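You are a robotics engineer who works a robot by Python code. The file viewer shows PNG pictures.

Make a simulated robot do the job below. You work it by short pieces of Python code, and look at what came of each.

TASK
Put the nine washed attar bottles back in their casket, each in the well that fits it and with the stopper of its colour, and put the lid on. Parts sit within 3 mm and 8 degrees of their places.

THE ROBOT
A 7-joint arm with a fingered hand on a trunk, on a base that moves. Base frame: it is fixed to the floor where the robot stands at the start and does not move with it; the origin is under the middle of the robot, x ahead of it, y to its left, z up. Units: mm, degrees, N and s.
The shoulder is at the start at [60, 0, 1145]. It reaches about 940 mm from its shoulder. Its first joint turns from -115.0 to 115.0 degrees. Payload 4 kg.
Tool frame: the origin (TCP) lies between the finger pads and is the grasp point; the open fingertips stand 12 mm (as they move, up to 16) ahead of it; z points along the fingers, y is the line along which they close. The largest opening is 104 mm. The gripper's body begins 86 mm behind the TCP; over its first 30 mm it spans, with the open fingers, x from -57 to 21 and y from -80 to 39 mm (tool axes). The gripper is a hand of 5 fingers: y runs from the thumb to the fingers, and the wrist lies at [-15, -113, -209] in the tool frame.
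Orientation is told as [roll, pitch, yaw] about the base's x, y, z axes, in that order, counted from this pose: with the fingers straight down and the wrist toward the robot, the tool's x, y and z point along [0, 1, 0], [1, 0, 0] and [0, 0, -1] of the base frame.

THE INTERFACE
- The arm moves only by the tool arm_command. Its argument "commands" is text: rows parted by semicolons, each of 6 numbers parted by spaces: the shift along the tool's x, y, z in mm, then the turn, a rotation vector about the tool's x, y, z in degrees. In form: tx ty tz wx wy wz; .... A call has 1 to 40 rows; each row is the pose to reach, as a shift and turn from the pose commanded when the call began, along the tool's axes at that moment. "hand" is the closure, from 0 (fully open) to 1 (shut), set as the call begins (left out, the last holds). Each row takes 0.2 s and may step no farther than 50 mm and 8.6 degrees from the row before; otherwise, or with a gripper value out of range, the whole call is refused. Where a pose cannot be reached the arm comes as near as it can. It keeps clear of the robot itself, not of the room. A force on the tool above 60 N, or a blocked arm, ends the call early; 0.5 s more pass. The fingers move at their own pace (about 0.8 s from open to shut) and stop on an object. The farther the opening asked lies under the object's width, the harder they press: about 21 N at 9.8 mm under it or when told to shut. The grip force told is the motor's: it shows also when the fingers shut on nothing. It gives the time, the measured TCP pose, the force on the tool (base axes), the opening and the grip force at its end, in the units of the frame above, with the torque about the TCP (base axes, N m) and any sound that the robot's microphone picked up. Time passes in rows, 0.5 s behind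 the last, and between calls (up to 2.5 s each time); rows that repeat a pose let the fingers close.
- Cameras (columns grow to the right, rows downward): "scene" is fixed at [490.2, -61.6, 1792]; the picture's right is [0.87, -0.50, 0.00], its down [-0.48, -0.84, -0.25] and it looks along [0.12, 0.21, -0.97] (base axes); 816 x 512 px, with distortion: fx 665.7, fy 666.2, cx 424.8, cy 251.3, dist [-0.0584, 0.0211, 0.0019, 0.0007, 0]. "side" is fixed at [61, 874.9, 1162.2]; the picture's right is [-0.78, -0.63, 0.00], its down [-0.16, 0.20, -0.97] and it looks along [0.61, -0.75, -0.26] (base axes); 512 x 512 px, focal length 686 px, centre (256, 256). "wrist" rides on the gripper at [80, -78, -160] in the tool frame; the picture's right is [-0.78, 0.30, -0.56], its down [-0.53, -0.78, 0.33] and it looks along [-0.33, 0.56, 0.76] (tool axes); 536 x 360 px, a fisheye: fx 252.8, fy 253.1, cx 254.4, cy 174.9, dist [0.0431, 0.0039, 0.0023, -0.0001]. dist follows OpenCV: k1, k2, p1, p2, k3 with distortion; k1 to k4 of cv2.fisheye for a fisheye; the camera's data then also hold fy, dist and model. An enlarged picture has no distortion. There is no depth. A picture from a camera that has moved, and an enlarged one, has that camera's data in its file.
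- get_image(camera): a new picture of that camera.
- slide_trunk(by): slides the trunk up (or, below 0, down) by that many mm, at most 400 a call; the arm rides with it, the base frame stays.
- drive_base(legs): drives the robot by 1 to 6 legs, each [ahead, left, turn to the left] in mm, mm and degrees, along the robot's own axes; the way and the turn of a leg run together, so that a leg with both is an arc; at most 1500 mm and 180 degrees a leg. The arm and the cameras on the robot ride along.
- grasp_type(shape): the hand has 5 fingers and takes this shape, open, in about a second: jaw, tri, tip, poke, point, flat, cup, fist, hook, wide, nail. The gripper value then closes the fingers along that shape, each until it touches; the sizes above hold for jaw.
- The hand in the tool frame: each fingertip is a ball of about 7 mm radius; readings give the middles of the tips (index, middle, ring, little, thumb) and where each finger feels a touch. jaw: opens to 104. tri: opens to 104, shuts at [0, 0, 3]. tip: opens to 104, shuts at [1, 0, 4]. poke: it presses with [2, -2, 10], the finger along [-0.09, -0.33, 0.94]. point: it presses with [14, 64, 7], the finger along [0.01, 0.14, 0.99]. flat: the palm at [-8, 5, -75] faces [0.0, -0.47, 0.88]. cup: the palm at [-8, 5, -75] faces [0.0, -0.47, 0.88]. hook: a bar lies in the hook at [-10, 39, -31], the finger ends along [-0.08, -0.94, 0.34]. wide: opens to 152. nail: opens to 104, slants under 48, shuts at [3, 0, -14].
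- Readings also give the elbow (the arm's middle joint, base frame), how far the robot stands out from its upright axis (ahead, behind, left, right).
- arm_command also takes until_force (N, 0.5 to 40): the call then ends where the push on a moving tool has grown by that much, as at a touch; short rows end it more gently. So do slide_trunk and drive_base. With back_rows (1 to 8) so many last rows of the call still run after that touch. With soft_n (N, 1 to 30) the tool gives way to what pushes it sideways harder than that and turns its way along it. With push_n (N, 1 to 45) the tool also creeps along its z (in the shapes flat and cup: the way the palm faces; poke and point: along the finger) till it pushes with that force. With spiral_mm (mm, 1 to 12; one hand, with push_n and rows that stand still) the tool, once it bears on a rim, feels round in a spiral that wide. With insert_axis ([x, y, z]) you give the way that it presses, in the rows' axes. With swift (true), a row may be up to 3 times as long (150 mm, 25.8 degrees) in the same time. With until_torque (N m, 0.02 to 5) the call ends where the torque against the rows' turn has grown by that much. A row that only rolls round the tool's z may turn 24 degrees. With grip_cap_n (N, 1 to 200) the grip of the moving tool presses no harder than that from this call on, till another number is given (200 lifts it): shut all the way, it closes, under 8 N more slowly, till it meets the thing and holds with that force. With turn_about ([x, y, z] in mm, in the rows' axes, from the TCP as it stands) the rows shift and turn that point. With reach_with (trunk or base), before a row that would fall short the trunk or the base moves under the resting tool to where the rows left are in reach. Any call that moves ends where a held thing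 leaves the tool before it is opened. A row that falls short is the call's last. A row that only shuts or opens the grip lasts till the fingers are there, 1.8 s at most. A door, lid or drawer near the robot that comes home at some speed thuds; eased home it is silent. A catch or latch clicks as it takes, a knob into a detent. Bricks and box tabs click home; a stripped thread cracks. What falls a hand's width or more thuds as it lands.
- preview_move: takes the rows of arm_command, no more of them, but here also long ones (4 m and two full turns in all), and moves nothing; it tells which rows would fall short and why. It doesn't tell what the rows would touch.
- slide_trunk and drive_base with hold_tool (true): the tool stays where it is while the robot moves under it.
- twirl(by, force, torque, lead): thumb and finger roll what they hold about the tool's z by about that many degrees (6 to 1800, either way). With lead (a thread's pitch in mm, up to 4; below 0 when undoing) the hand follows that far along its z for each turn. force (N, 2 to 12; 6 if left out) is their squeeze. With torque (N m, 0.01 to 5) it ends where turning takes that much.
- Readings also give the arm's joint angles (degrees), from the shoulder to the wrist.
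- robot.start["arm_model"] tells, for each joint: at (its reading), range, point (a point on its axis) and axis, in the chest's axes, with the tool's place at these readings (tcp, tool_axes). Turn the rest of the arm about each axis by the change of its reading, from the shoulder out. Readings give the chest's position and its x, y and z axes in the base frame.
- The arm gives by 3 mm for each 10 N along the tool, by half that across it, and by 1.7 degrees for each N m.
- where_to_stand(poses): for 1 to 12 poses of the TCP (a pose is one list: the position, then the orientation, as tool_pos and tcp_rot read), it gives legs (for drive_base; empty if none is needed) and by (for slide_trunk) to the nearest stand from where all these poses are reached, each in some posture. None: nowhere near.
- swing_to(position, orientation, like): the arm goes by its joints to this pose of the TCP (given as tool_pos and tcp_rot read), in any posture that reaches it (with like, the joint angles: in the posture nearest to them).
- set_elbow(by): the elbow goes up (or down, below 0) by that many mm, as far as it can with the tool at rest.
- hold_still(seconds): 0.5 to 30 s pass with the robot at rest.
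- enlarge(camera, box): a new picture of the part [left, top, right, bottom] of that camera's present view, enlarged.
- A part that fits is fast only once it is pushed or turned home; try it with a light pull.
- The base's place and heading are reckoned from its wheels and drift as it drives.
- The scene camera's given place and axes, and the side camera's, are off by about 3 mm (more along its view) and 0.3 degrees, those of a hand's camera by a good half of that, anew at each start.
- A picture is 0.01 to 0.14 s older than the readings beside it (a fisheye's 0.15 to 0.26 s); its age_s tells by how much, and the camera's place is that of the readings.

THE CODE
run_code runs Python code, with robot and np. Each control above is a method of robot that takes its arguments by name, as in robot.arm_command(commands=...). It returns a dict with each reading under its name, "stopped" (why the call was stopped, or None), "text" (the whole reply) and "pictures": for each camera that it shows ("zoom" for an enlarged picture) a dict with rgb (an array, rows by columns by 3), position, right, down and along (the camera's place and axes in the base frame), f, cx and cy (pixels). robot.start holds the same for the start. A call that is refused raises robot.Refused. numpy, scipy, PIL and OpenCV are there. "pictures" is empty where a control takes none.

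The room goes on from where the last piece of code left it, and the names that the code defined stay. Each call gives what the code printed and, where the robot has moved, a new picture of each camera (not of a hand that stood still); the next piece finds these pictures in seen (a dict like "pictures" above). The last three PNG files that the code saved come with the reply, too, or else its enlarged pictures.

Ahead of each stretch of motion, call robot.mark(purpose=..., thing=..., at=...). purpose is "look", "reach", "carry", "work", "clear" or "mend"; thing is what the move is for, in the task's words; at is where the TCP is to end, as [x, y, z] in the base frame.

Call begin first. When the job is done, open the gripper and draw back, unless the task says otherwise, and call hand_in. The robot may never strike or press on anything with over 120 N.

Request:
begin()

```text
The code runs in /workdir/runs/start0.
time_s: 0.0
tool_pos: [479.2, 30.9, 1111.5]
tcp_rot: [-0.1, 0.0, -0.1]
force: [0.1, 0.7, -0.6]
moment: [-0.04, 0.01, 0.04]
gripper_width: 103.7
gripper_force: 0.1
shape: jaw
fingertips: [[6.9, 58.5, 3.5], [-11.0, 59.3, 3.9], [-27.5, 58.8, 0.2], [-42.7, 56.3, -19.1], [0.1, -58.8, 2.0]]
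joint angles: [-16.4, 0.4, -13.5, 119.6, -4.3, 23.0, 6.3]
elbow: [60.9, -1.6, 1496.9]
trunk travel left (down, up): [-725.0, 265.0]
robot x, y, heading: [0.6, -3.3, -0.0]
stands out: [555.0, 276.0, 276.0, 276.0]
chest position: [0.5, 0.7, 1144.0]
chest axes: [[1.0, 0.0, -0.0008], [0.0, 1.0, -0.0007], [0.0008, 0.0007, 1.0]]
at 0 s; pictures: scene, wrist, side
```

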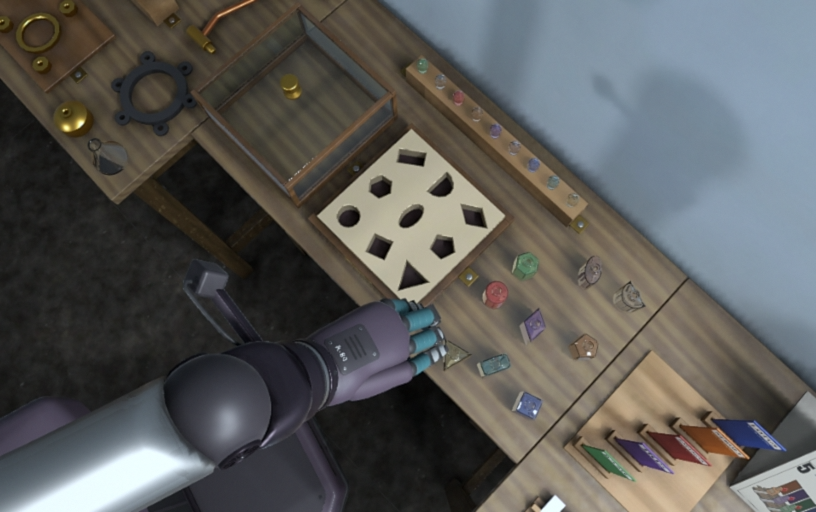

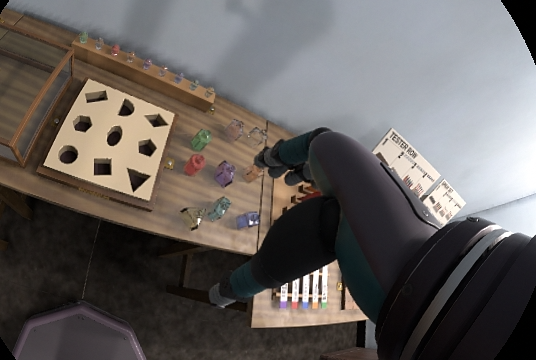

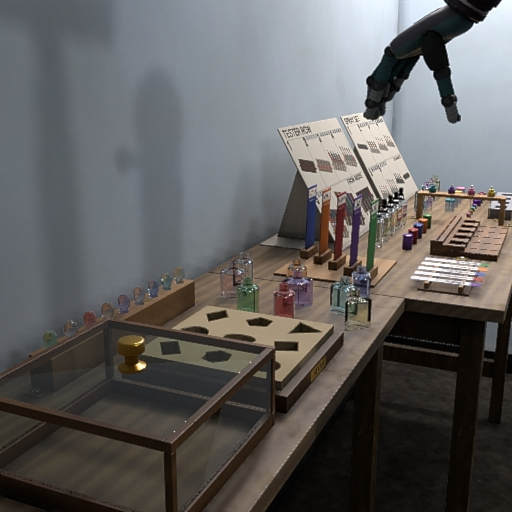

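```python
import numpy as np, cv2
from PIL import Image
print(robot.start.keys())
for k,v in robot.start.items():
    if k not in('pictures','text'): print(k,v)
for c,p in robot.start['pictures'].items():
    print(c,{k:(v if k!='rgb' else v.shape) for k,v in p.items()})
r=robot.enlarge(camera='scene',box=[430,230,670,440])
z=r['pictures']['zoom'];print({k:(v if k!='rgb' else v.shape) for k,v in z.items()})
print(r['text'])
r=robot.enlarge(camera='scene',box=[300,110,520,320])
r=robot.enlarge(camera='scene',box=[390,40,610,250])
```

```text
dict_keys(['stopped', 'text', 'time_s', 'tool_pos', 'tcp_rot', 'force', 'moment', 'gripper_width', 'gripper_force', 'shape', 'fingertips', 'joint angles', 'elbow', 'trunk travel left (down, up)', 'robot x, y, heading', 'stands out', 'chest position', 'chest axes', 'pictures', 'arm_model'])
stopped None
time_s 0.0
tool_pos [479.2, 30.9, 1111.5]
tcp_rot [-0.1, 0.0, -0.1]
force [0.1, 0.7, -0.6]
moment [-0.04, 0.01, 0.04]
gripper_width 103.7
gripper_force 0.1
shape jaw
fingertips [[6.9, 58.5, 3.5], [-11.0, 59.3, 3.9], [-27.5, 58.8, 0.2], [-42.7, 56.3, -19.1], [0.1, -58.8, 2.0]]
joint angles [-16.4, 0.4, -13.5, 119.6, -4.3, 23.0, 6.3]
elbow [60.9, -1.6, 1496.9]
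trunk travel left (down, up) [-725.0, 265.0]
robot x, y, heading [0.6, -3.3, -0.0]
stands out [555.0, 276.0, 276.0, 276.0]
chest position [0.5, 0.7, 1144.0]
chest axes [[1.0, 0.0, -0.0008], [0.0, 1.0, -0.0007], [0.0008, 0.0007, 1.0]]
arm_model {'at': [-16.39, 0.36, -13.5, 119.65, -4.31, 23.03, 6.31], 'range': [[-112.0, 112.0], [-18.0, 155.0], [-147.0, 147.0], [2.0, 152.0], [-164.0, 164.0], [-115.0, 115.0], [-172.0, 172.0]], 'point': [[59.2, -0.7, -99.8], [59.1, -0.8, 0.2], [59.7, -0.7, 105.2], [61.0, -0.4, 350.2], [157.9, 4.4, 294.2], [363.9, 14.7, 175.4], [406.1, 14.8, 119.6]], 'axis': [[0.0008, 0.0007, -1.0], [-0.2821, 0.9594, 0.0004], [0.0052, 0.0011, 1.0], [-0.0504, 0.9987, -0.0008], [0.8654, 0.0432, -0.4992], [-0.0877, 0.994, -0.0659], [0.6034, 0.0004, -0.7974]], 'slides': [False, False, False, False, False, False, False], 'tcp': [477.8, 29.8, -33.6], 'tool_axes': [[0.0, 1.0, 0.0005], [1.0, 0.0, 0.002], [0.002, 0.0005, -1.0]]}
scene {'position': array([ 490.2,  -61.6, 1792. ]), 'right': array([ 0.8668, -0.4986,  0.    ]), 'down': array([-0.4833, -0.8401, -0.2464]), 'along': array([ 0.1229,  0.2136, -0.9692]), 'f': 665.7, 'cx': 424.8, 'cy': 251.3, 'fy': 666.2, 'dist': array([-0.0584,  0.0211,  0.0019,  0.0007,  0.    ]), 'model': 'radial', 'age_s': 0.093, 'rgb': (512, 816, 3)}
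wrist {'position': array([ 400.8,  113.1, 1271.1]), 'right': array([ 0.2947, -0.7753,  0.5585]), 'down': array([-0.7774, -0.5345, -0.3317]), 'along': array([ 0.5557, -0.3365, -0.7602]), 'f': 252.8, 'cx': 254.4, 'cy': 174.9, 'fy': 253.1, 'dist': array([ 0.0431,  0.0039,  0.0023, -0.0001]), 'model': 'fisheye', 'age_s': 0.207, 'rgb': (360, 536, 3)}
side {'position': array([  61. ,  874.9, 1162.2]), 'right': array([-0.7772, -0.6293,  0.    ]), 'down': array([-0.1631,  0.2015, -0.9658]), 'along': array([ 0.6078, -0.7506, -0.2592]), 'f': 685.9, 'cx': 256.0, 'cy': 256.0, 'age_s': 0.124, 'rgb': (512, 512, 3)}
{'position': array([ 490.2,  -61.6, 1792. ]), 'right': array([ 0.8668, -0.4986,  0.    ]), 'down': array([-0.4833, -0.8401, -0.2464]), 'along': array([ 0.1229,  0.2136, -0.9692]), 'f': 1602.6, 'cx': 103.6, 'cy': 52.0, 'age_s': 0.093, 'rgb': (510, 816, 3)}
2.41 times; it has an f, cx and cy of its own
at 0 s; pictures: 002_zoom.png, 003_zoom.png, 004_zoom.png
```

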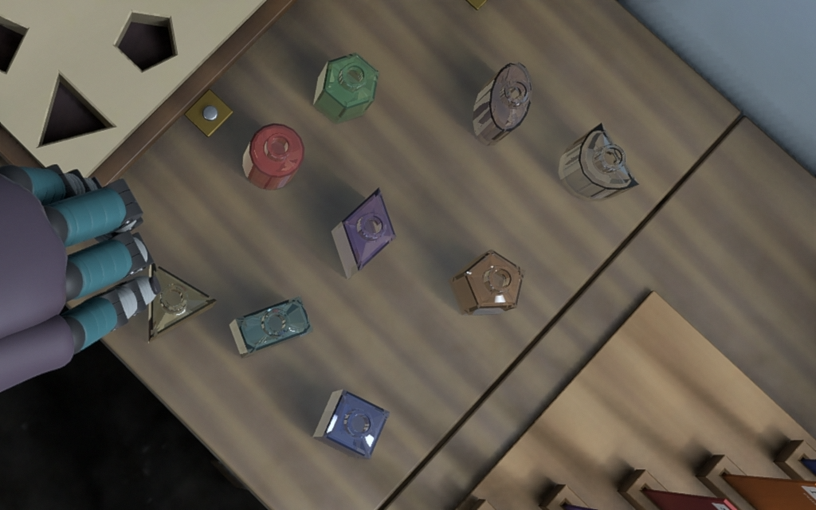

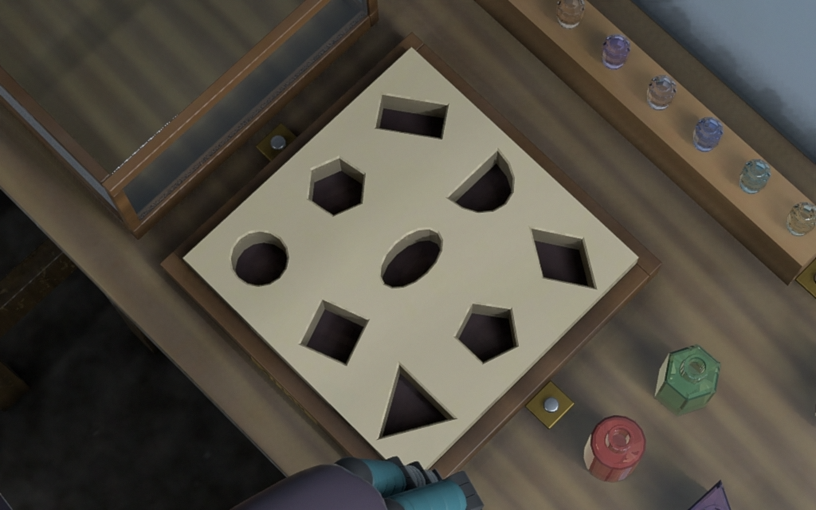

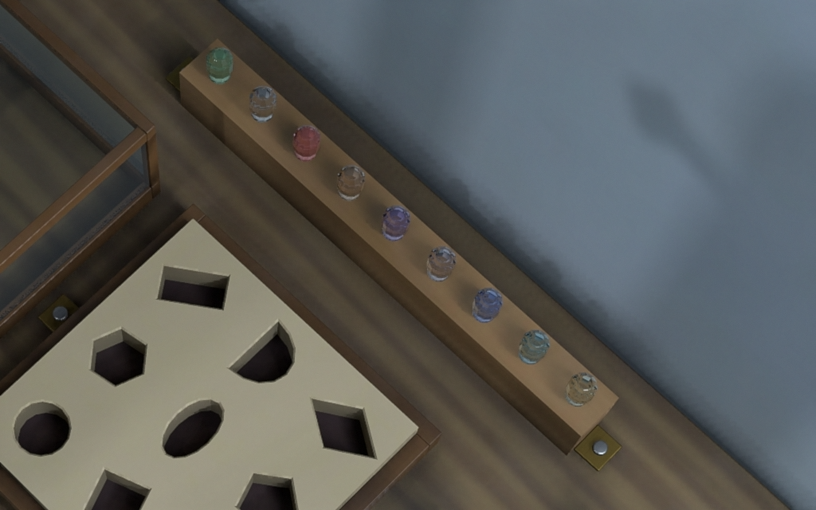

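```python
import os
def zoom(cam,box,name=None):
    r=robot.enlarge(camera=cam,box=list(box)); z=r['pictures']['zoom']
    if name: Image.fromarray(z['rgb']).save(name+'.png')
    return z
Z={}
Z['sb']=zoom('side',[210,225,380,345],'sb')
Z['sr']=zoom('side',[30,245,200,375],'sr')
Z['sc']=zoom('side',[130,270,380,430],'sc')
for k,z in Z.items(): print(k,z['f'],z['cx'],z['cy'],z['rgb'].shape)
print(os.getcwd(),os.listdir('.'))
```

```text
sb 2065.6 138.5 168.7 (512, 512, 3)
sr 2065.6 680.7 93.4 (512, 512, 3)
sc 1404.6 258.0 63.5 (512, 512, 3)
/workdir/runs/start0 ['now.json', '.link', '.new', '.mark', 'sc.png', '.shown', 'printed.txt', 'pics', 'sb.png', 'sr.png']
at 0 s; pictures: sb.png, sr.png, sc.png
```

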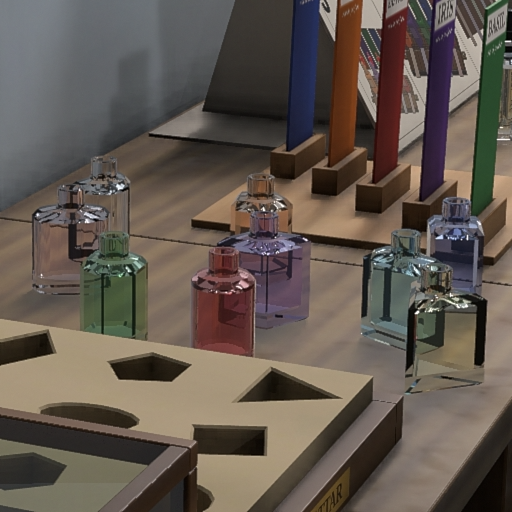

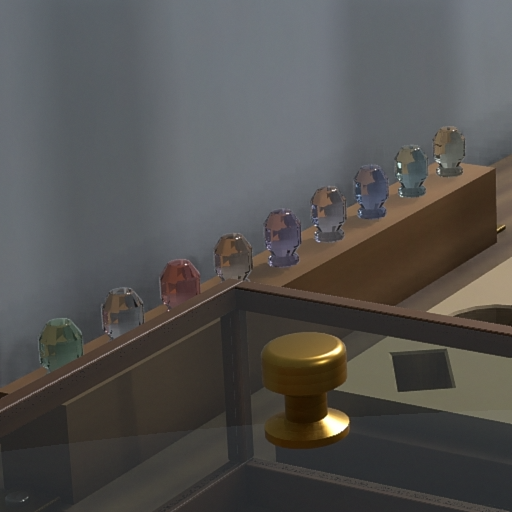

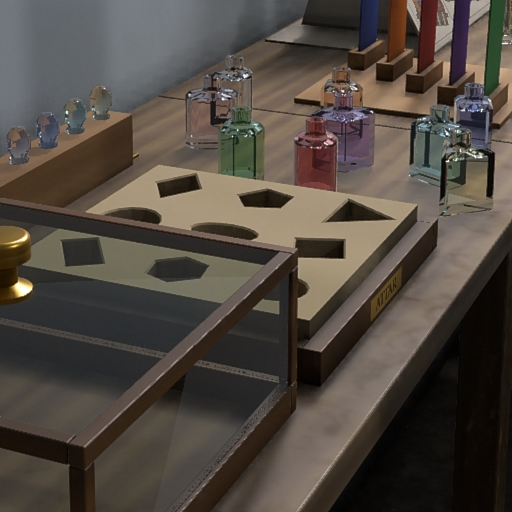

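```python
def zs(cx,cy,name=None,w=136): # scene 6x
    h=w*510/816
    return zoom('scene',[cx-w/2,cy-h/2,cx+w/2,cy+h/2],name)
def zd(cx,cy,name=None,w=85.4):
    return zoom('side',[cx-w/2,cy-w/2,cx+w/2,cy+w/2],name)
Z['r1']=zs(458,96,'r1'); Z['r2']=zs(505,140,'r2'); Z['r3']=zs(545,178,'r3')
for k in['r1','r2','r3']: z=Z[k];print(k,z['f'],z['cx'],z['cy'],z['rgb'].shape)
```

```text
r1 3936.6 210.4 1178.2 (510, 816, 3)
r2 3948.3 -70.6 917.9 (510, 816, 3)
r3 3956.2 -309.8 692.9 (510, 816, 3)
at 0 s; pictures: r1.png, r2.png, r3.png
```

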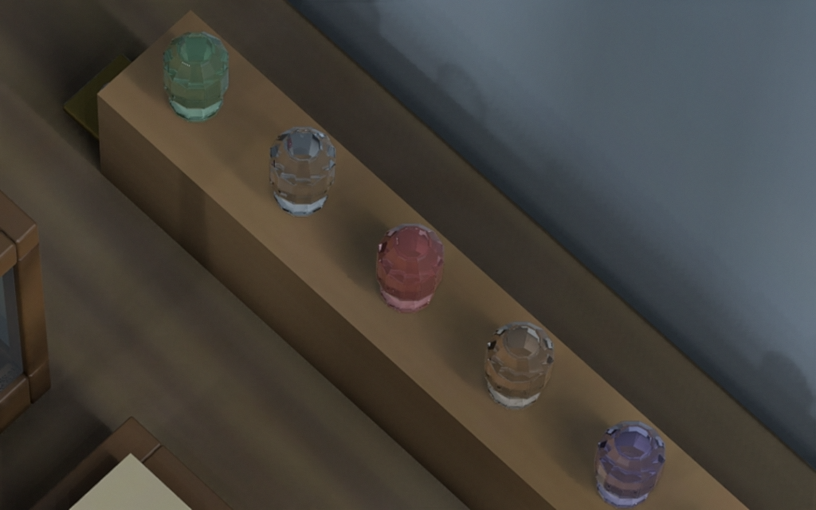

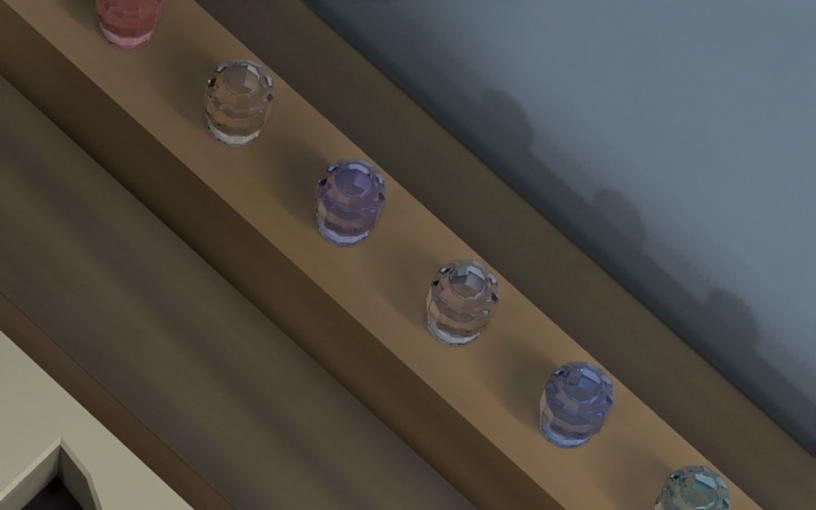

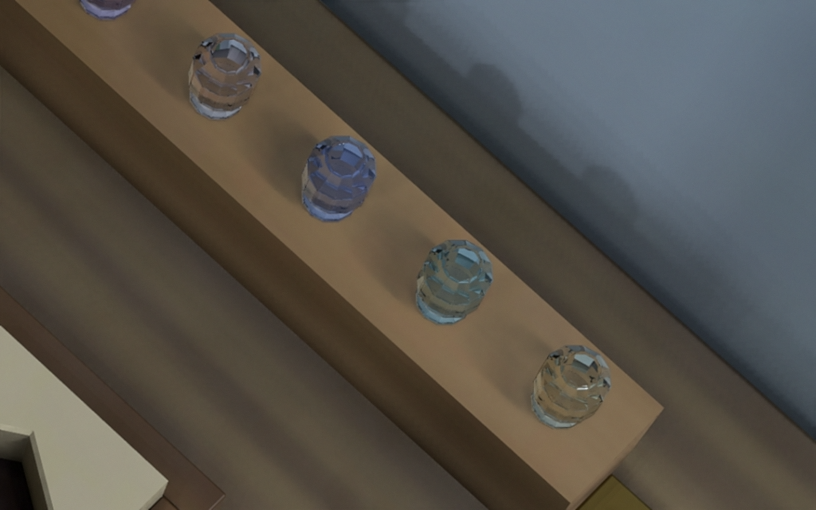

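```python
Z['b1']=zs(520,282,'b1'); Z['b2']=zs(605,285,'b2'); Z['b3']=zs(560,335,'b3')
```

```text
at 0 s; pictures: b1.png, b2.png, b3.png
```

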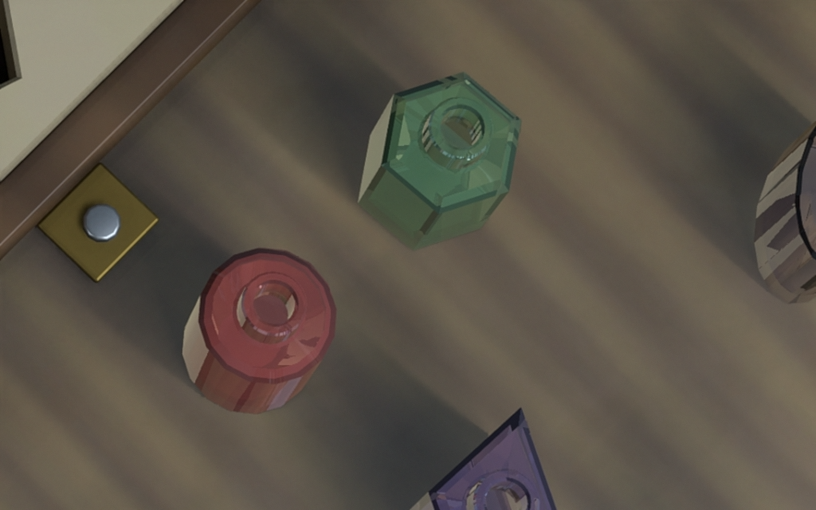

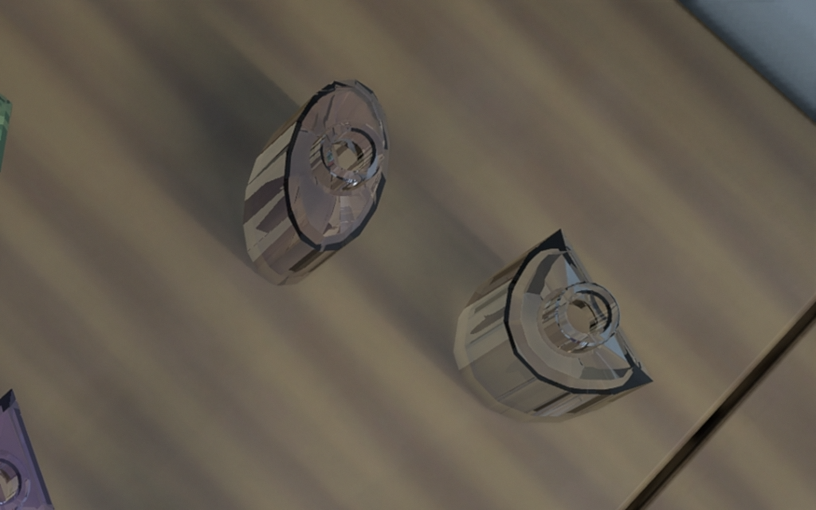

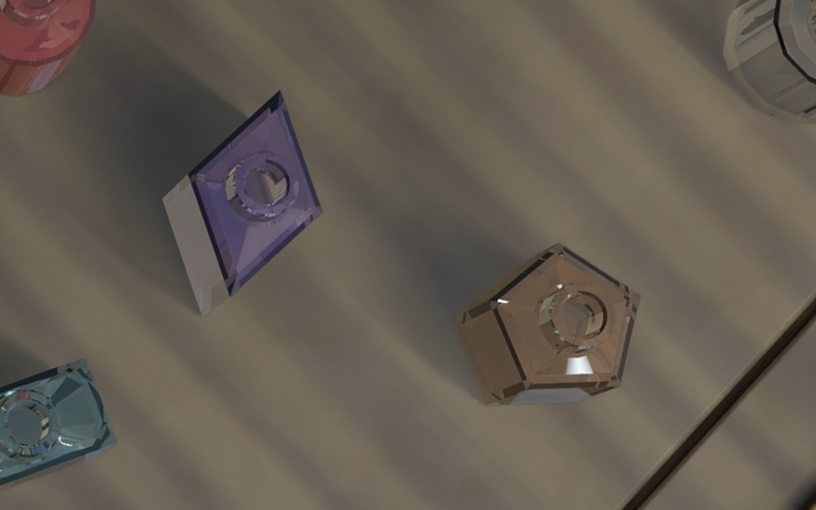

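```python
Z['b4']=zs(490,382,'b4'); Z['b5']=zd(252,285,'b5'); Z['b6']=zd(335,295,'b6')
```

```text
at 0 s; pictures: b4.png, b5.png, b6.png
```

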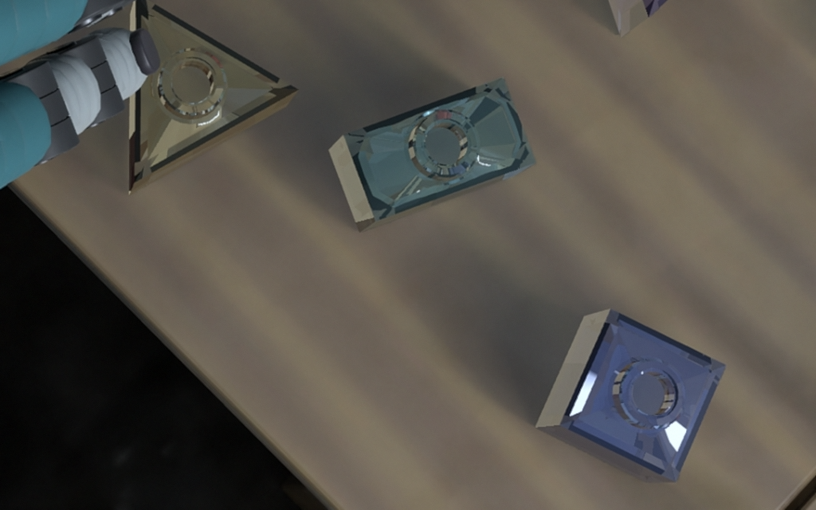

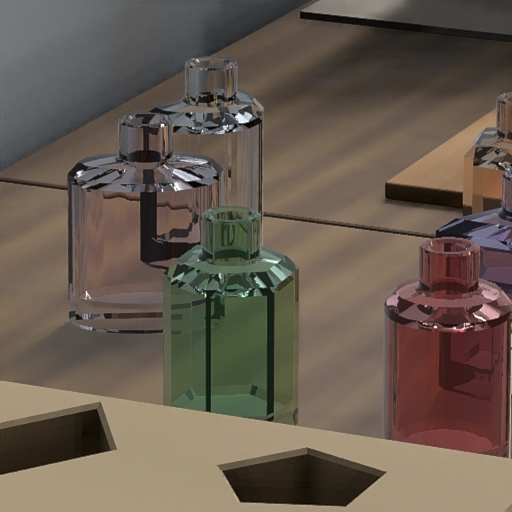

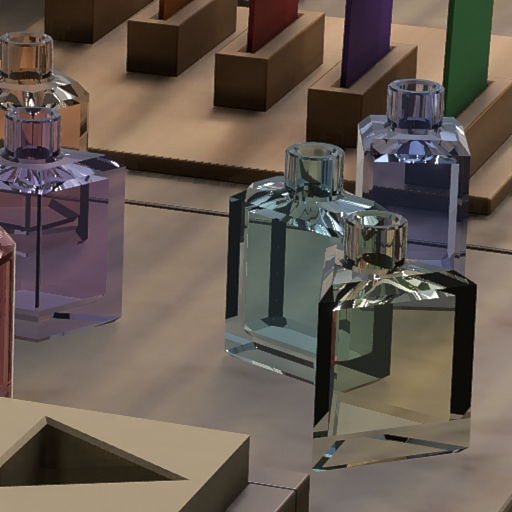

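```python
Z['s1']=zd(80,320,'s1'); Z['s2']=zd(148,292,'s2'); Z['s3']=zd(130,350,'s3')
```

```text
at 0 s; pictures: s1.png, s2.png, s3.png
```

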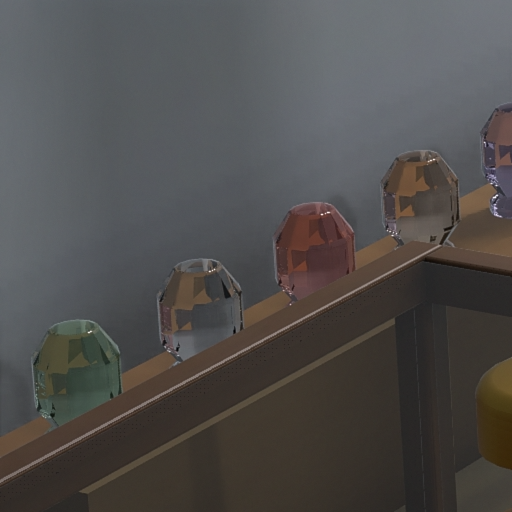

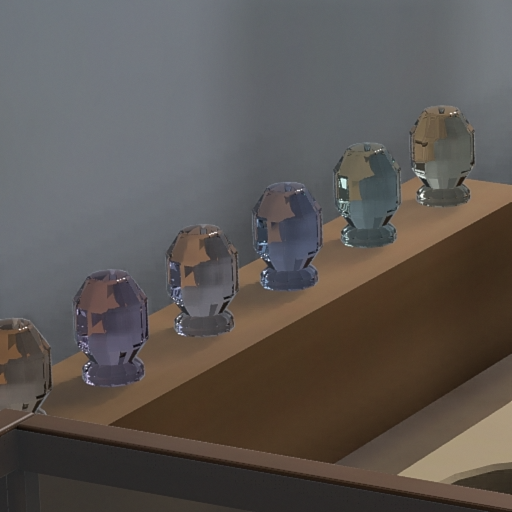

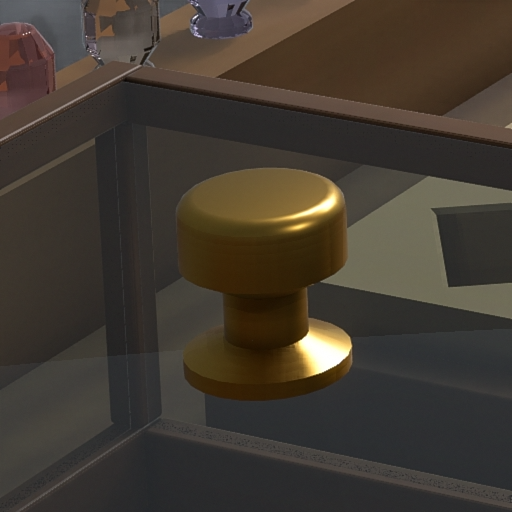

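```python
Z['c1']=zs(412,163,'c1'); Z['c2']=zs(368,225,'c2'); Z['c3']=zs(455,222,'c3')
```

```text
at 0 s; pictures: c1.png, c2.png, c3.png
```

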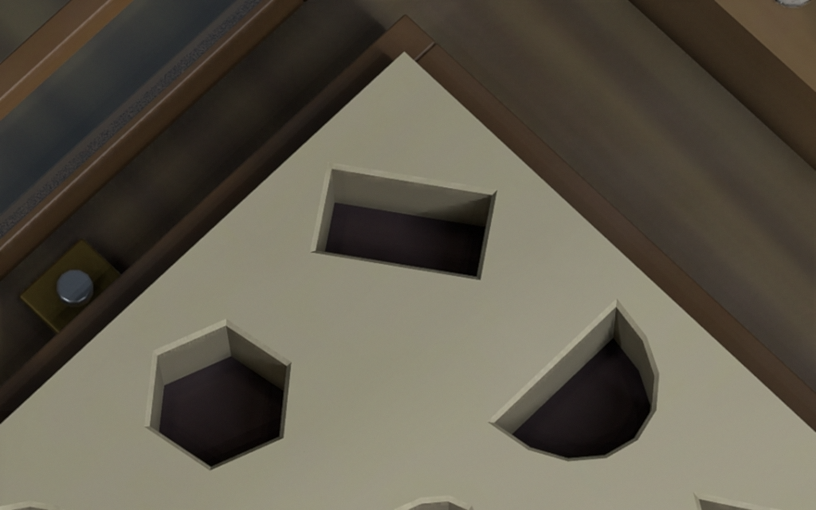

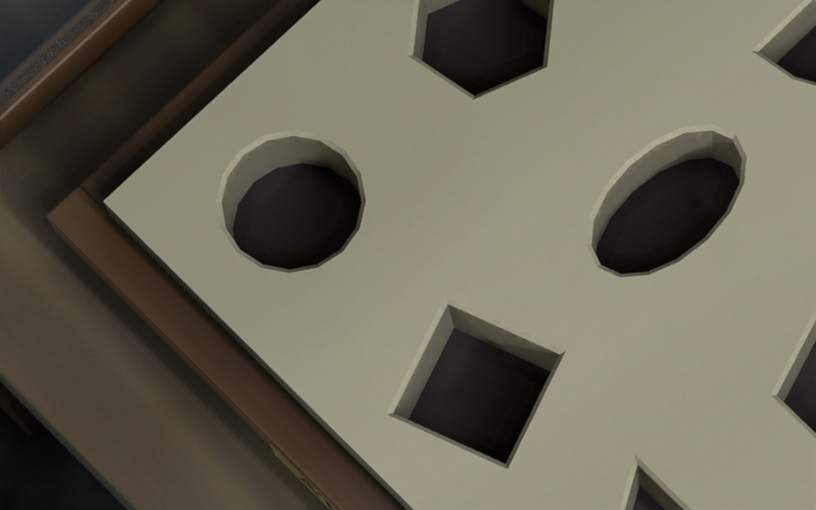

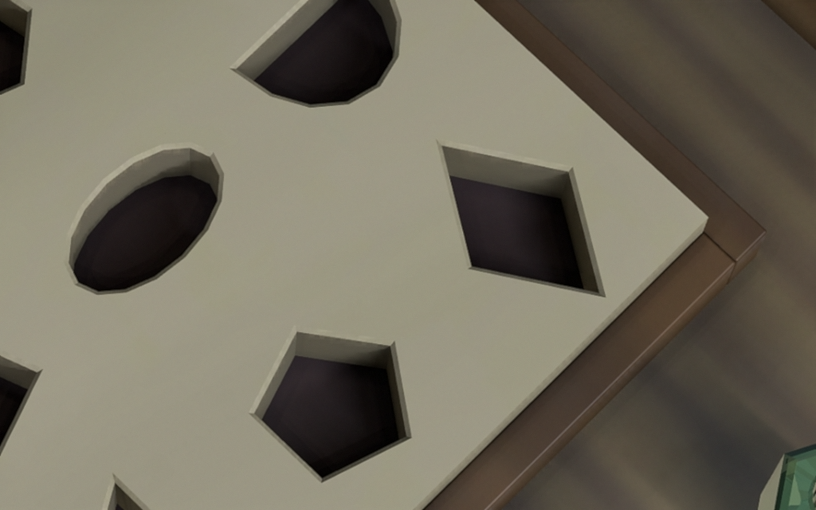

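```python
Z['c4']=zs(412,268,'c4'); Z['c5']=zd(305,345,'c5'); Z['c6']=zd(225,330,'c6')
```

```text
at 0 s; pictures: c4.png, c5.png, c6.png
```

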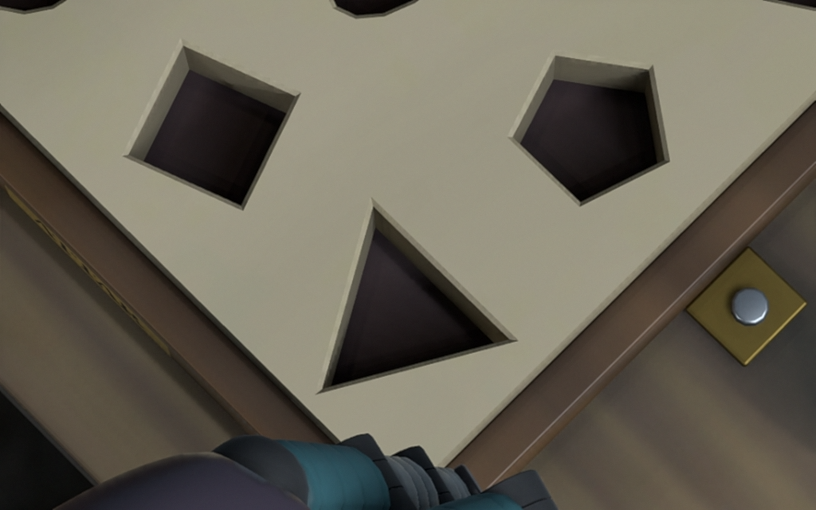

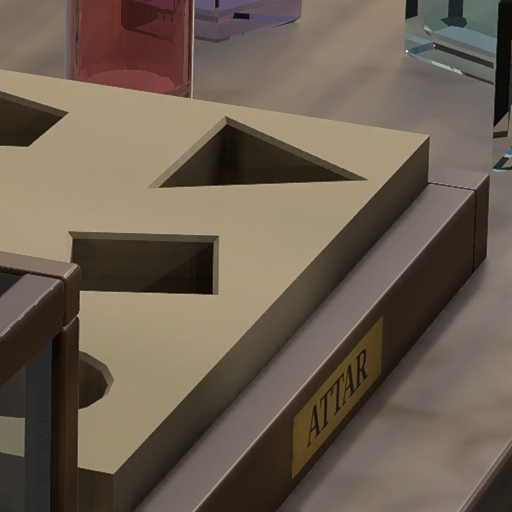

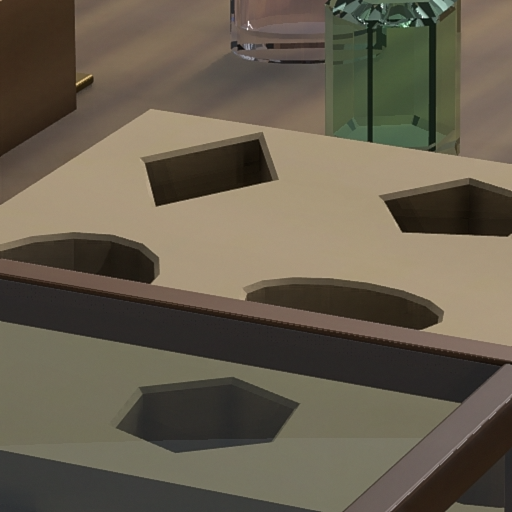

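```python
def ray(p,u,v):
    m=p.get('model')
    if m=='fisheye':
        K=np.array([[p['f'],0,p['cx']],[0,p['fy'],p['cy']],[0,0,1.]])
        x,y=cv2.fisheye.undistortPoints(np.array([[[u,v]]],float),K,np.array(p['dist'],float))[0,0]
    elif m=='radial':
        K=np.array([[p['f'],0,p['cx']],[0,p['fy'],p['cy']],[0,0,1.]])
        x,y=cv2.undistortPoints(np.array([[[u,v]]],float),K,np.array(p['dist'],float))[0,0]
    else:
        x=(u-p['cx'])/p['f']; y=(v-p['cy'])/p['f']
    d=p['right']*x+p['down']*y+p['along']
    return np.array(p['position'],float),d/np.linalg.norm(d)
def proj(p,P):
    P=np.atleast_2d(np.array(P,float))-p['position']
    c=np.stack([P@p['right'],P@p['down'],P@p['along']],1)
    m=p.get('model')
    if m in('fisheye','radial'):
        K=np.array([[p['f'],0,p['cx']],[0,p['fy'],p['cy']],[0,0,1.]])
        if m=='fisheye': return cv2.fisheye.projectPoints(c[None],np.zeros(3),np.zeros(3),K,np.array(p['dist'],float))[0][0]
        return cv2.projectPoints(c,np.zeros(3),np.zeros(3),K,np.array(p['dist'],float))[0][:,0]
    return np.stack([p['f']*c[:,0]/c[:,2]+p['cx'],p['f']*c[:,1]/c[:,2]+p['cy']],1)
def onz(p,u,v,z):
    o,d=ray(p,u,v); return o+d*(z-o[2])/d[2]
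def tri(*obs):
    A=np.zeros((3,3));b=np.zeros(3);R=[]
    for p,u,v in obs:
        o,d=ray(p,u,v);M=np.eye(3)-np.outer(d,d);A+=M;b+=M@o;R.append((o,M))
    X=np.linalg.solve(A,b)
    return X,[round(float(np.linalg.norm(M@(X-o))),2) for o,M in R]
np.set_printoptions(precision=2,suppress=True,linewidth=150)
pairs={
'triA':(('c4',373,198),('c5',149,187)),
'triB':(('c4',517,341),('c5',226,117)),
'triC':(('c4',317,393),('c5',368,180)),
'sq1':(('c4',301,93),('c5',69,232)),
'sq2':(('c4',244,210),('c5',219,236)),
'sq3':(('c4',123,155),('c5',218,294)),
'cornerNear':(('c2',103,202),('c5',115,473)),
'cornerFar':(('c3',708,217),('c6',151,109)),
'rh1':(('c3',436,140),('c6',156,206)),
'rh2':(('c3',573,168),('c6',141,157)),
'rh3':(('c3',605,296),('c6',263,132)),
'rh4':(('c3',469,268),('c6',279,180)),
'pent':(('c3',411,437),('c6',470,178)),
'pent2':(('c3',395,341),('c6',379,196)),
'neckG':(('b1',459,128),('b5',232,214)),
'neckR':(('b1',271,302),('b5',449,246)),
'neckPink':(('b2',354,152),('b5',146,120)),
'neckClear':(('b2',591,310),('b5',211,63)),
'neckPur':(('b3',265,183),('b6',33,113)),
'neckAmb':(('b3',581,317),('b6',26,39)),
'neckY':(('b4',193,81),('b6',376,219)),
'neckT':(('b4',445,143),('b6',315,150)),
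'neckB':(('b4',654,393),('b6',416,86)),
'st1':(('r1',197,48),('s1',77,324)),
'st2':(('r1',305,143),('s1',201,263)),
'st3':(('r1',413,240),('s1',314,206)),
'st4':(('r1',524,339),('s1',420,154)),
'st5':(('r2',353,178),('s2',110,273)),
'st6':(('r2',467,278),('s2',202,228)),
'st7':(('r3',345,154),('s2',287,185)),
'st8':(('r3',462,257),('s2',367,146)),
'st9':(('r3',580,363),('s2',442,109)),
'rackcorner':(('r3',662,408),('sr',495,168)),
'triBase':(('b4',130,192),('b6',470,447)),
}
for k,(a,b) in pairs.items():
    print(k,*tri((Z[a[0]],a[1],a[2]),(Z[b[0]],b[1],b[2])))
Z['l1']=zs(291,92,'l1'); Z['l2']=zs(335,170,'l2');Z['l3']=zoom('scene',[180,0,420,215],'l3')
```

```text
triA [584.73 158.79 813.54] [0.67, 0.67]
triB [598.11 109.04 813.  ] [0.93, 0.93]
triC [548.28 122.43 813.14] [0.96, 0.96]
sq1 [582.45 191.86 813.44] [0.72, 0.72]
sq2 [555.11 172.4  813.33] [0.77, 0.77]
sq3 [535.54 200.09 813.72] [0.81, 0.81]
cornerNear [498.95 285.61 814.17] [0.83, 0.83]
cornerFar [750.18 141.93 813.57] [0.65, 0.65]
rh1 [700.   194.37 814.11] [0.48, 0.48]
rh2 [726.96 170.5  813.73] [0.69, 0.69]
rh3 [716.23 136.99 813.55] [0.54, 0.54]
rh4 [689.99 160.76 813.46] [0.58, 0.58]
pent [654.58 129.83 813.32] [0.7, 0.7]
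pent2 [663.87 153.59 813.3 ] [0.7, 0.7]
neckG [736.65  59.81 841.14] [0.8, 0.8]
neckR [674.12  45.83 841.  ] [0.96, 0.96]
neckPink [817.77   1.34 840.52] [0.72, 0.72]
neckClear [845.73 -60.96 840.46] [0.29, 0.29]
neckPur [697.65 -23.67 840.87] [0.96, 0.96]
neckAmb [746.38 -88.51 840.06] [1.19, 1.19]
neckY [573.66  -1.38 840.52] [1.06, 1.06]
neckT [618.17 -43.77 840.53] [1.14, 1.14]
neckB [ 630.4 -117.6  840. ] [1.08, 1.08]
st1 [760.94 416.14 851.63] [0.05, 0.05]
st2 [771.67 377.64 851.43] [0.23, 0.23]
st3 [782.18 339.33 851.37] [0.1, 0.1]
st4 [792.91 300.65 851.02] [0.11, 0.11]
st5 [802.87 262.35 850.93] [0.27, 0.27]
st6 [813.56 223.89 850.77] [0.0, 0.0]
st7 [824.36 185.35 850.75] [0.04, 0.04]
st8 [835.02 146.99 850.52] [0.26, 0.26]
st9 [845.51 108.49 850.32] [0.24, 0.24]
rackcorner [853.91  83.44 825.27] [14.54, 14.54]
triBase [550.76 -13.76 780.25] [0.74, 0.74]
at 0 s; pictures: l1.png, l2.png, l3.png
```

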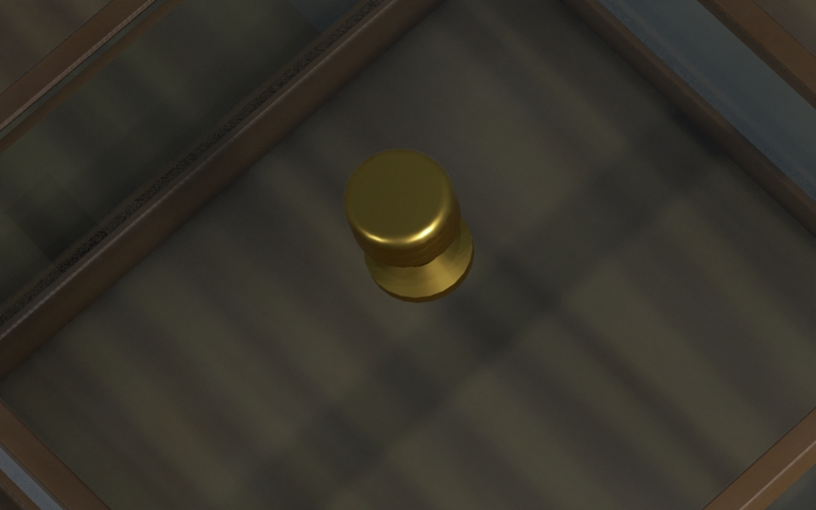

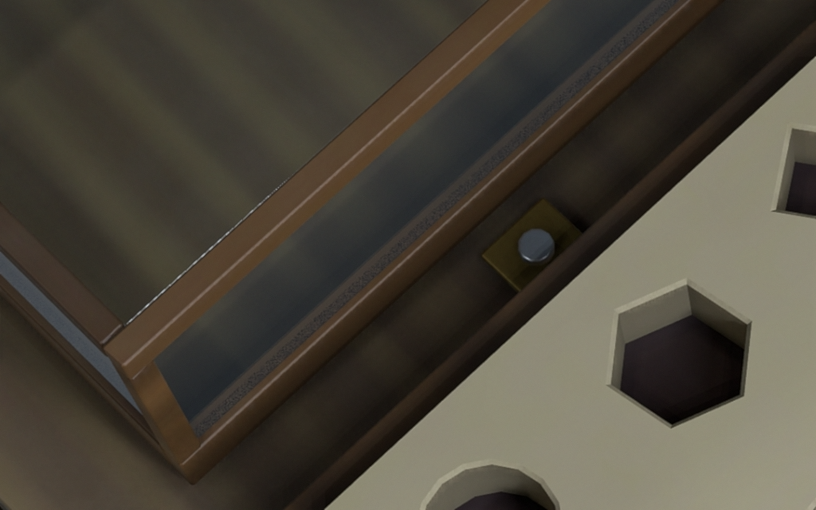

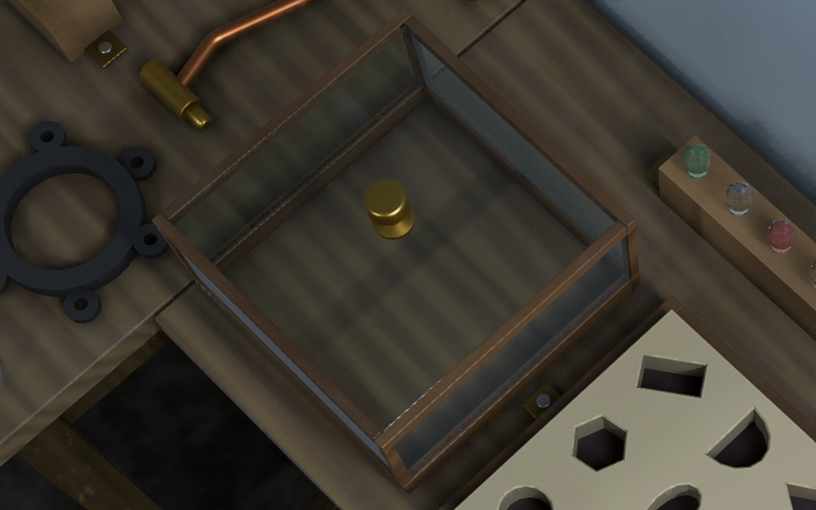

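```python
ZD=813.5
wellpx={
'rect':('c1',[(330,164),(497,191),(481,280),(311,252)]),
'hex':('c1',[(226,319),(292,363),(284,438),(211,470),(145,428),(152,352)]),
'half':('c1',[(489,423),(618,298),(647,334),(659,373),(657,408),(640,438),(610,457),(570,461),(527,449)]),
'sq':('c2',[(447,299),(565,351),(508,468),(387,414)]),
'rh':('c3',[(436,140),(573,168),(605,296),(469,268)]),
'pent':('c3',[(296,327),(395,341),(411,437),(322,482),(249,412)]),
'tri':('c4',[(373,198),(517,341),(317,393)]),
'round':('c2',[(294,130),(322,136),(346,152),(361,174),(366,201),(359,228),(342,252),(318,267),(289,273),(261,267),(237,251),(222,228),(217,201),(223,174),(241,151),(266,135)]),
'oval':('c2',[(713,125),(736,135),(746,158),(744,184),(727,217),(700,246),(672,264),(644,275),(620,277),(598,267),(588,245),(590,217),(606,184),(634,155),(660,137),(689,126)]),
}
W={}
for k,(im,px) in wellpx.items():
    P=np.array([onz(Z[im],u,v,ZD)[:2] for u,v in px]); W[k]=P
    e=np.roll(P,-1,0)-P
    print(k,'mean',P.mean(0),'len',np.linalg.norm(e,axis=1),'ang',np.degrees(np.arctan2(e[:,1],e[:,0])))
# rectified views
def rectify(p,cx,cy,z,half=35,s=10):
    g=(np.arange(int(2*half*s))+0.5)/s-half
    # image right = -y, image up = +x
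    YY,XX=np.meshgrid(cy-g,cx-g)
    P=np.stack([XX.ravel(),YY.ravel(),np.full(XX.size,z)],1)
    uv=proj(p,P).astype(np.float32).reshape(XX.shape+(2,))
    return cv2.remap(p['rgb'],uv[...,0],uv[...,1],cv2.INTER_CUBIC)
print(tri((Z['l1'],399,197),(Z['s3'],261,199)))
for a,b in [((384,450),(172,445)),((634,223),(108,322)),]:
    print(tri((Z['l3'],*a),(robot.start['pictures']['side'],*b)))
Z['w0']=zoom('wrist',[20,20,290,250],'w0')
Z['f0']=zs(425,335,'f0'); Z['f1']=zd(385,90,'f1'); 
```

```text
rect mean [672.16 296.95] len [44.85 25.42 45.42 25.33] ang [ -39.75 -129.47  140.13   49.26]
hex mean [606.16 279.17] len [21.29 20.75 20.76 20.82 21.02 21.27] ang [ -64.94 -124.98  175.04  116.56   56.3    -4.37]
half mean [691.51 227.03] len [48.43 12.53 11.23  9.68  9.4   9.41 10.45 11.62 12.18] ang [  15.75  -83.11 -104.29 -123.62 -148.57 -176.32  156.1   133.68  114.23]
sq mean [558.29 195.41] len [33.28 33.71 33.95 33.67] ang [ -54.34 -144.56  125.59   34.3 ]
rh mean [707.86 165.35] len [35.98 35.1  35.41 35.34] ang [ -42.07 -107.68  137.94   73.16]
pent mean [642.14 147.48] len [25.46 25.49 25.45 25.91 25.4 ] ang [ -38.27 -111.37  177.5   105.32   31.87]
tri mean [576.28 129.58] len [51.66 51.59 51.83] ang [-75.33 164.93  44.86]
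round mean [540.38 261.42] len [7.46 7.65 7.17 7.42 7.43 7.67 7.25 7.55 7.39 7.59 7.37 7.41 7.39 7.64 7.66 7.32] ang [ -42.52  -64.42  -85.9  -108.56 -132.55 -153.1  -176.38  162.32  137.59  115.87   93.4    71.95   49.91   24.55    4.55  -19.23]
oval mean [624.08 213.43] len [ 6.54  6.74  7.04  9.89 10.4   8.62  7.73  6.16  6.25  6.43  7.51  9.75 10.61  8.27  8.05  6.21] ang [ -54.45  -97.39 -124.1  -146.09 -161.57 -176.01  172.39  155.05  124.85   84.11   56.74   35.66   17.69    6.22   -8.14  -27.4 ]
(array([557.66, 458.85, 904.64]), [0.12, 0.12])
(array([510.91, 396.15, 766.76]), [42.69, 42.69])
(array([692.54, 380.89, 870.11]), [0.8, 0.8])
at 0 s; pictures: w0.png, f0.png, f1.png
```

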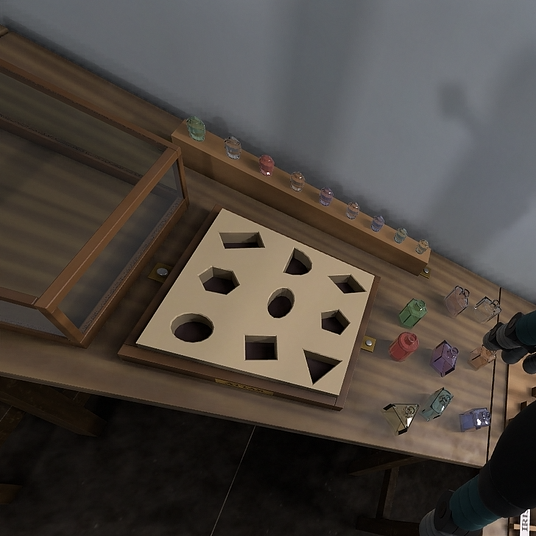

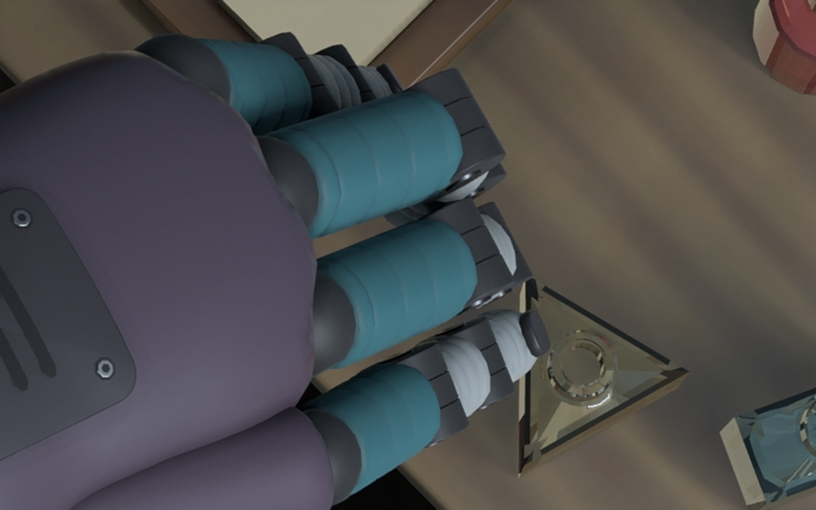

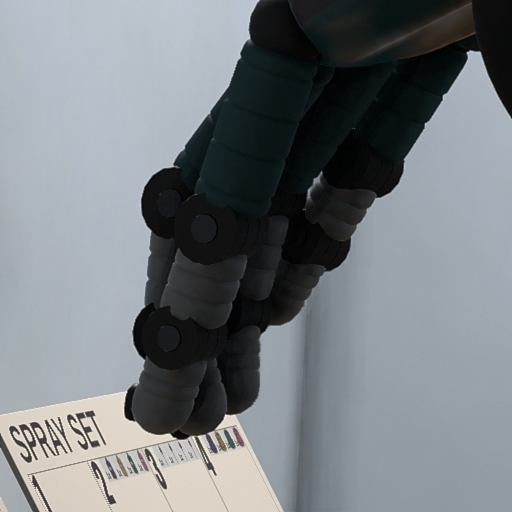

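```python
print('triTop',*tri((Z['b4'],130,194),(Z['b6'],476,281)))
print('rhTop',*tri((Z['b3'],231,297),(Z['b6'],126,172)))
print('rhBot',*tri((Z['b3'],203,317),(Z['b6'],122,320)))
print('sqTop',*tri((Z['b4'],564,425),(Z['b6'],470,152)))
print('rectBot',*tri((Z['b4'],329,149),(Z['b6'],390,378)))
neck={'hex':('b1',459,128),'round':('b1',271,302),'oval':('b2',354,152),'half':('b2',591,310),'rh':('b3',265,183),'pent':('b3',581,317),'tri':('f0',580,360),'rect':('b4',445,143),'sq':('b4',654,393)}
from PIL import ImageDraw
N={k:onz(Z[im],u,v,840.5) for k,(im,u,v) in neck.items()}
tiles=[]
for k,(im,u,v) in neck.items():
    t=rectify(Z[im],N[k][0],N[k][1],825,half=30,s=9)
    t=np.clip(t.astype(float)*1.5,0,255).astype(np.uint8)
    I=Image.fromarray(t);d=ImageDraw.Draw(I)
    d.text((5,5),k,fill=(255,255,0))
    d.line([(265,270),(275,270)],fill=(255,0,0));d.line([(270,265),(270,275)],fill=(255,0,0))
    tiles.append(np.array(I))
    print(k,N[k])
Image.fromarray(np.vstack([np.hstack(tiles[0:2]),np.hstack(tiles[2:4])])).save('t1.png')
Image.fromarray(np.vstack([np.hstack(tiles[4:6]),np.hstack(tiles[6:8])])).save('t2.png')
Image.fromarray(tiles[8]).save('t3.png')
```

```text
triTop [549.72 -15.31 825.01] [2.82, 2.82]
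rhTop [679.21 -42.63 822.81] [0.67, 0.67]
rhBot [679.02 -42.42 779.06] [0.9, 0.9]
sqTop [ 610.13 -114.13  825.  ] [1.07, 1.07]
rectBot [593.51 -32.69 785.17] [5.63, 5.63]
hex [736.12  59.43 840.5 ]
round [673.38  45.36 840.5 ]
oval [817.14   0.92 840.5 ]
half [845.46 -61.12 840.5 ]
rh [696.89 -24.16 840.5 ]
pent [745.22 -89.1  840.5 ]
tri [572.43  -0.96 840.5 ]
rect [617.17 -44.32 840.5 ]
sq [ 629.36 -118.08  840.5 ]
at 0 s; pictures: t1.png, t2.png, t3.png
```

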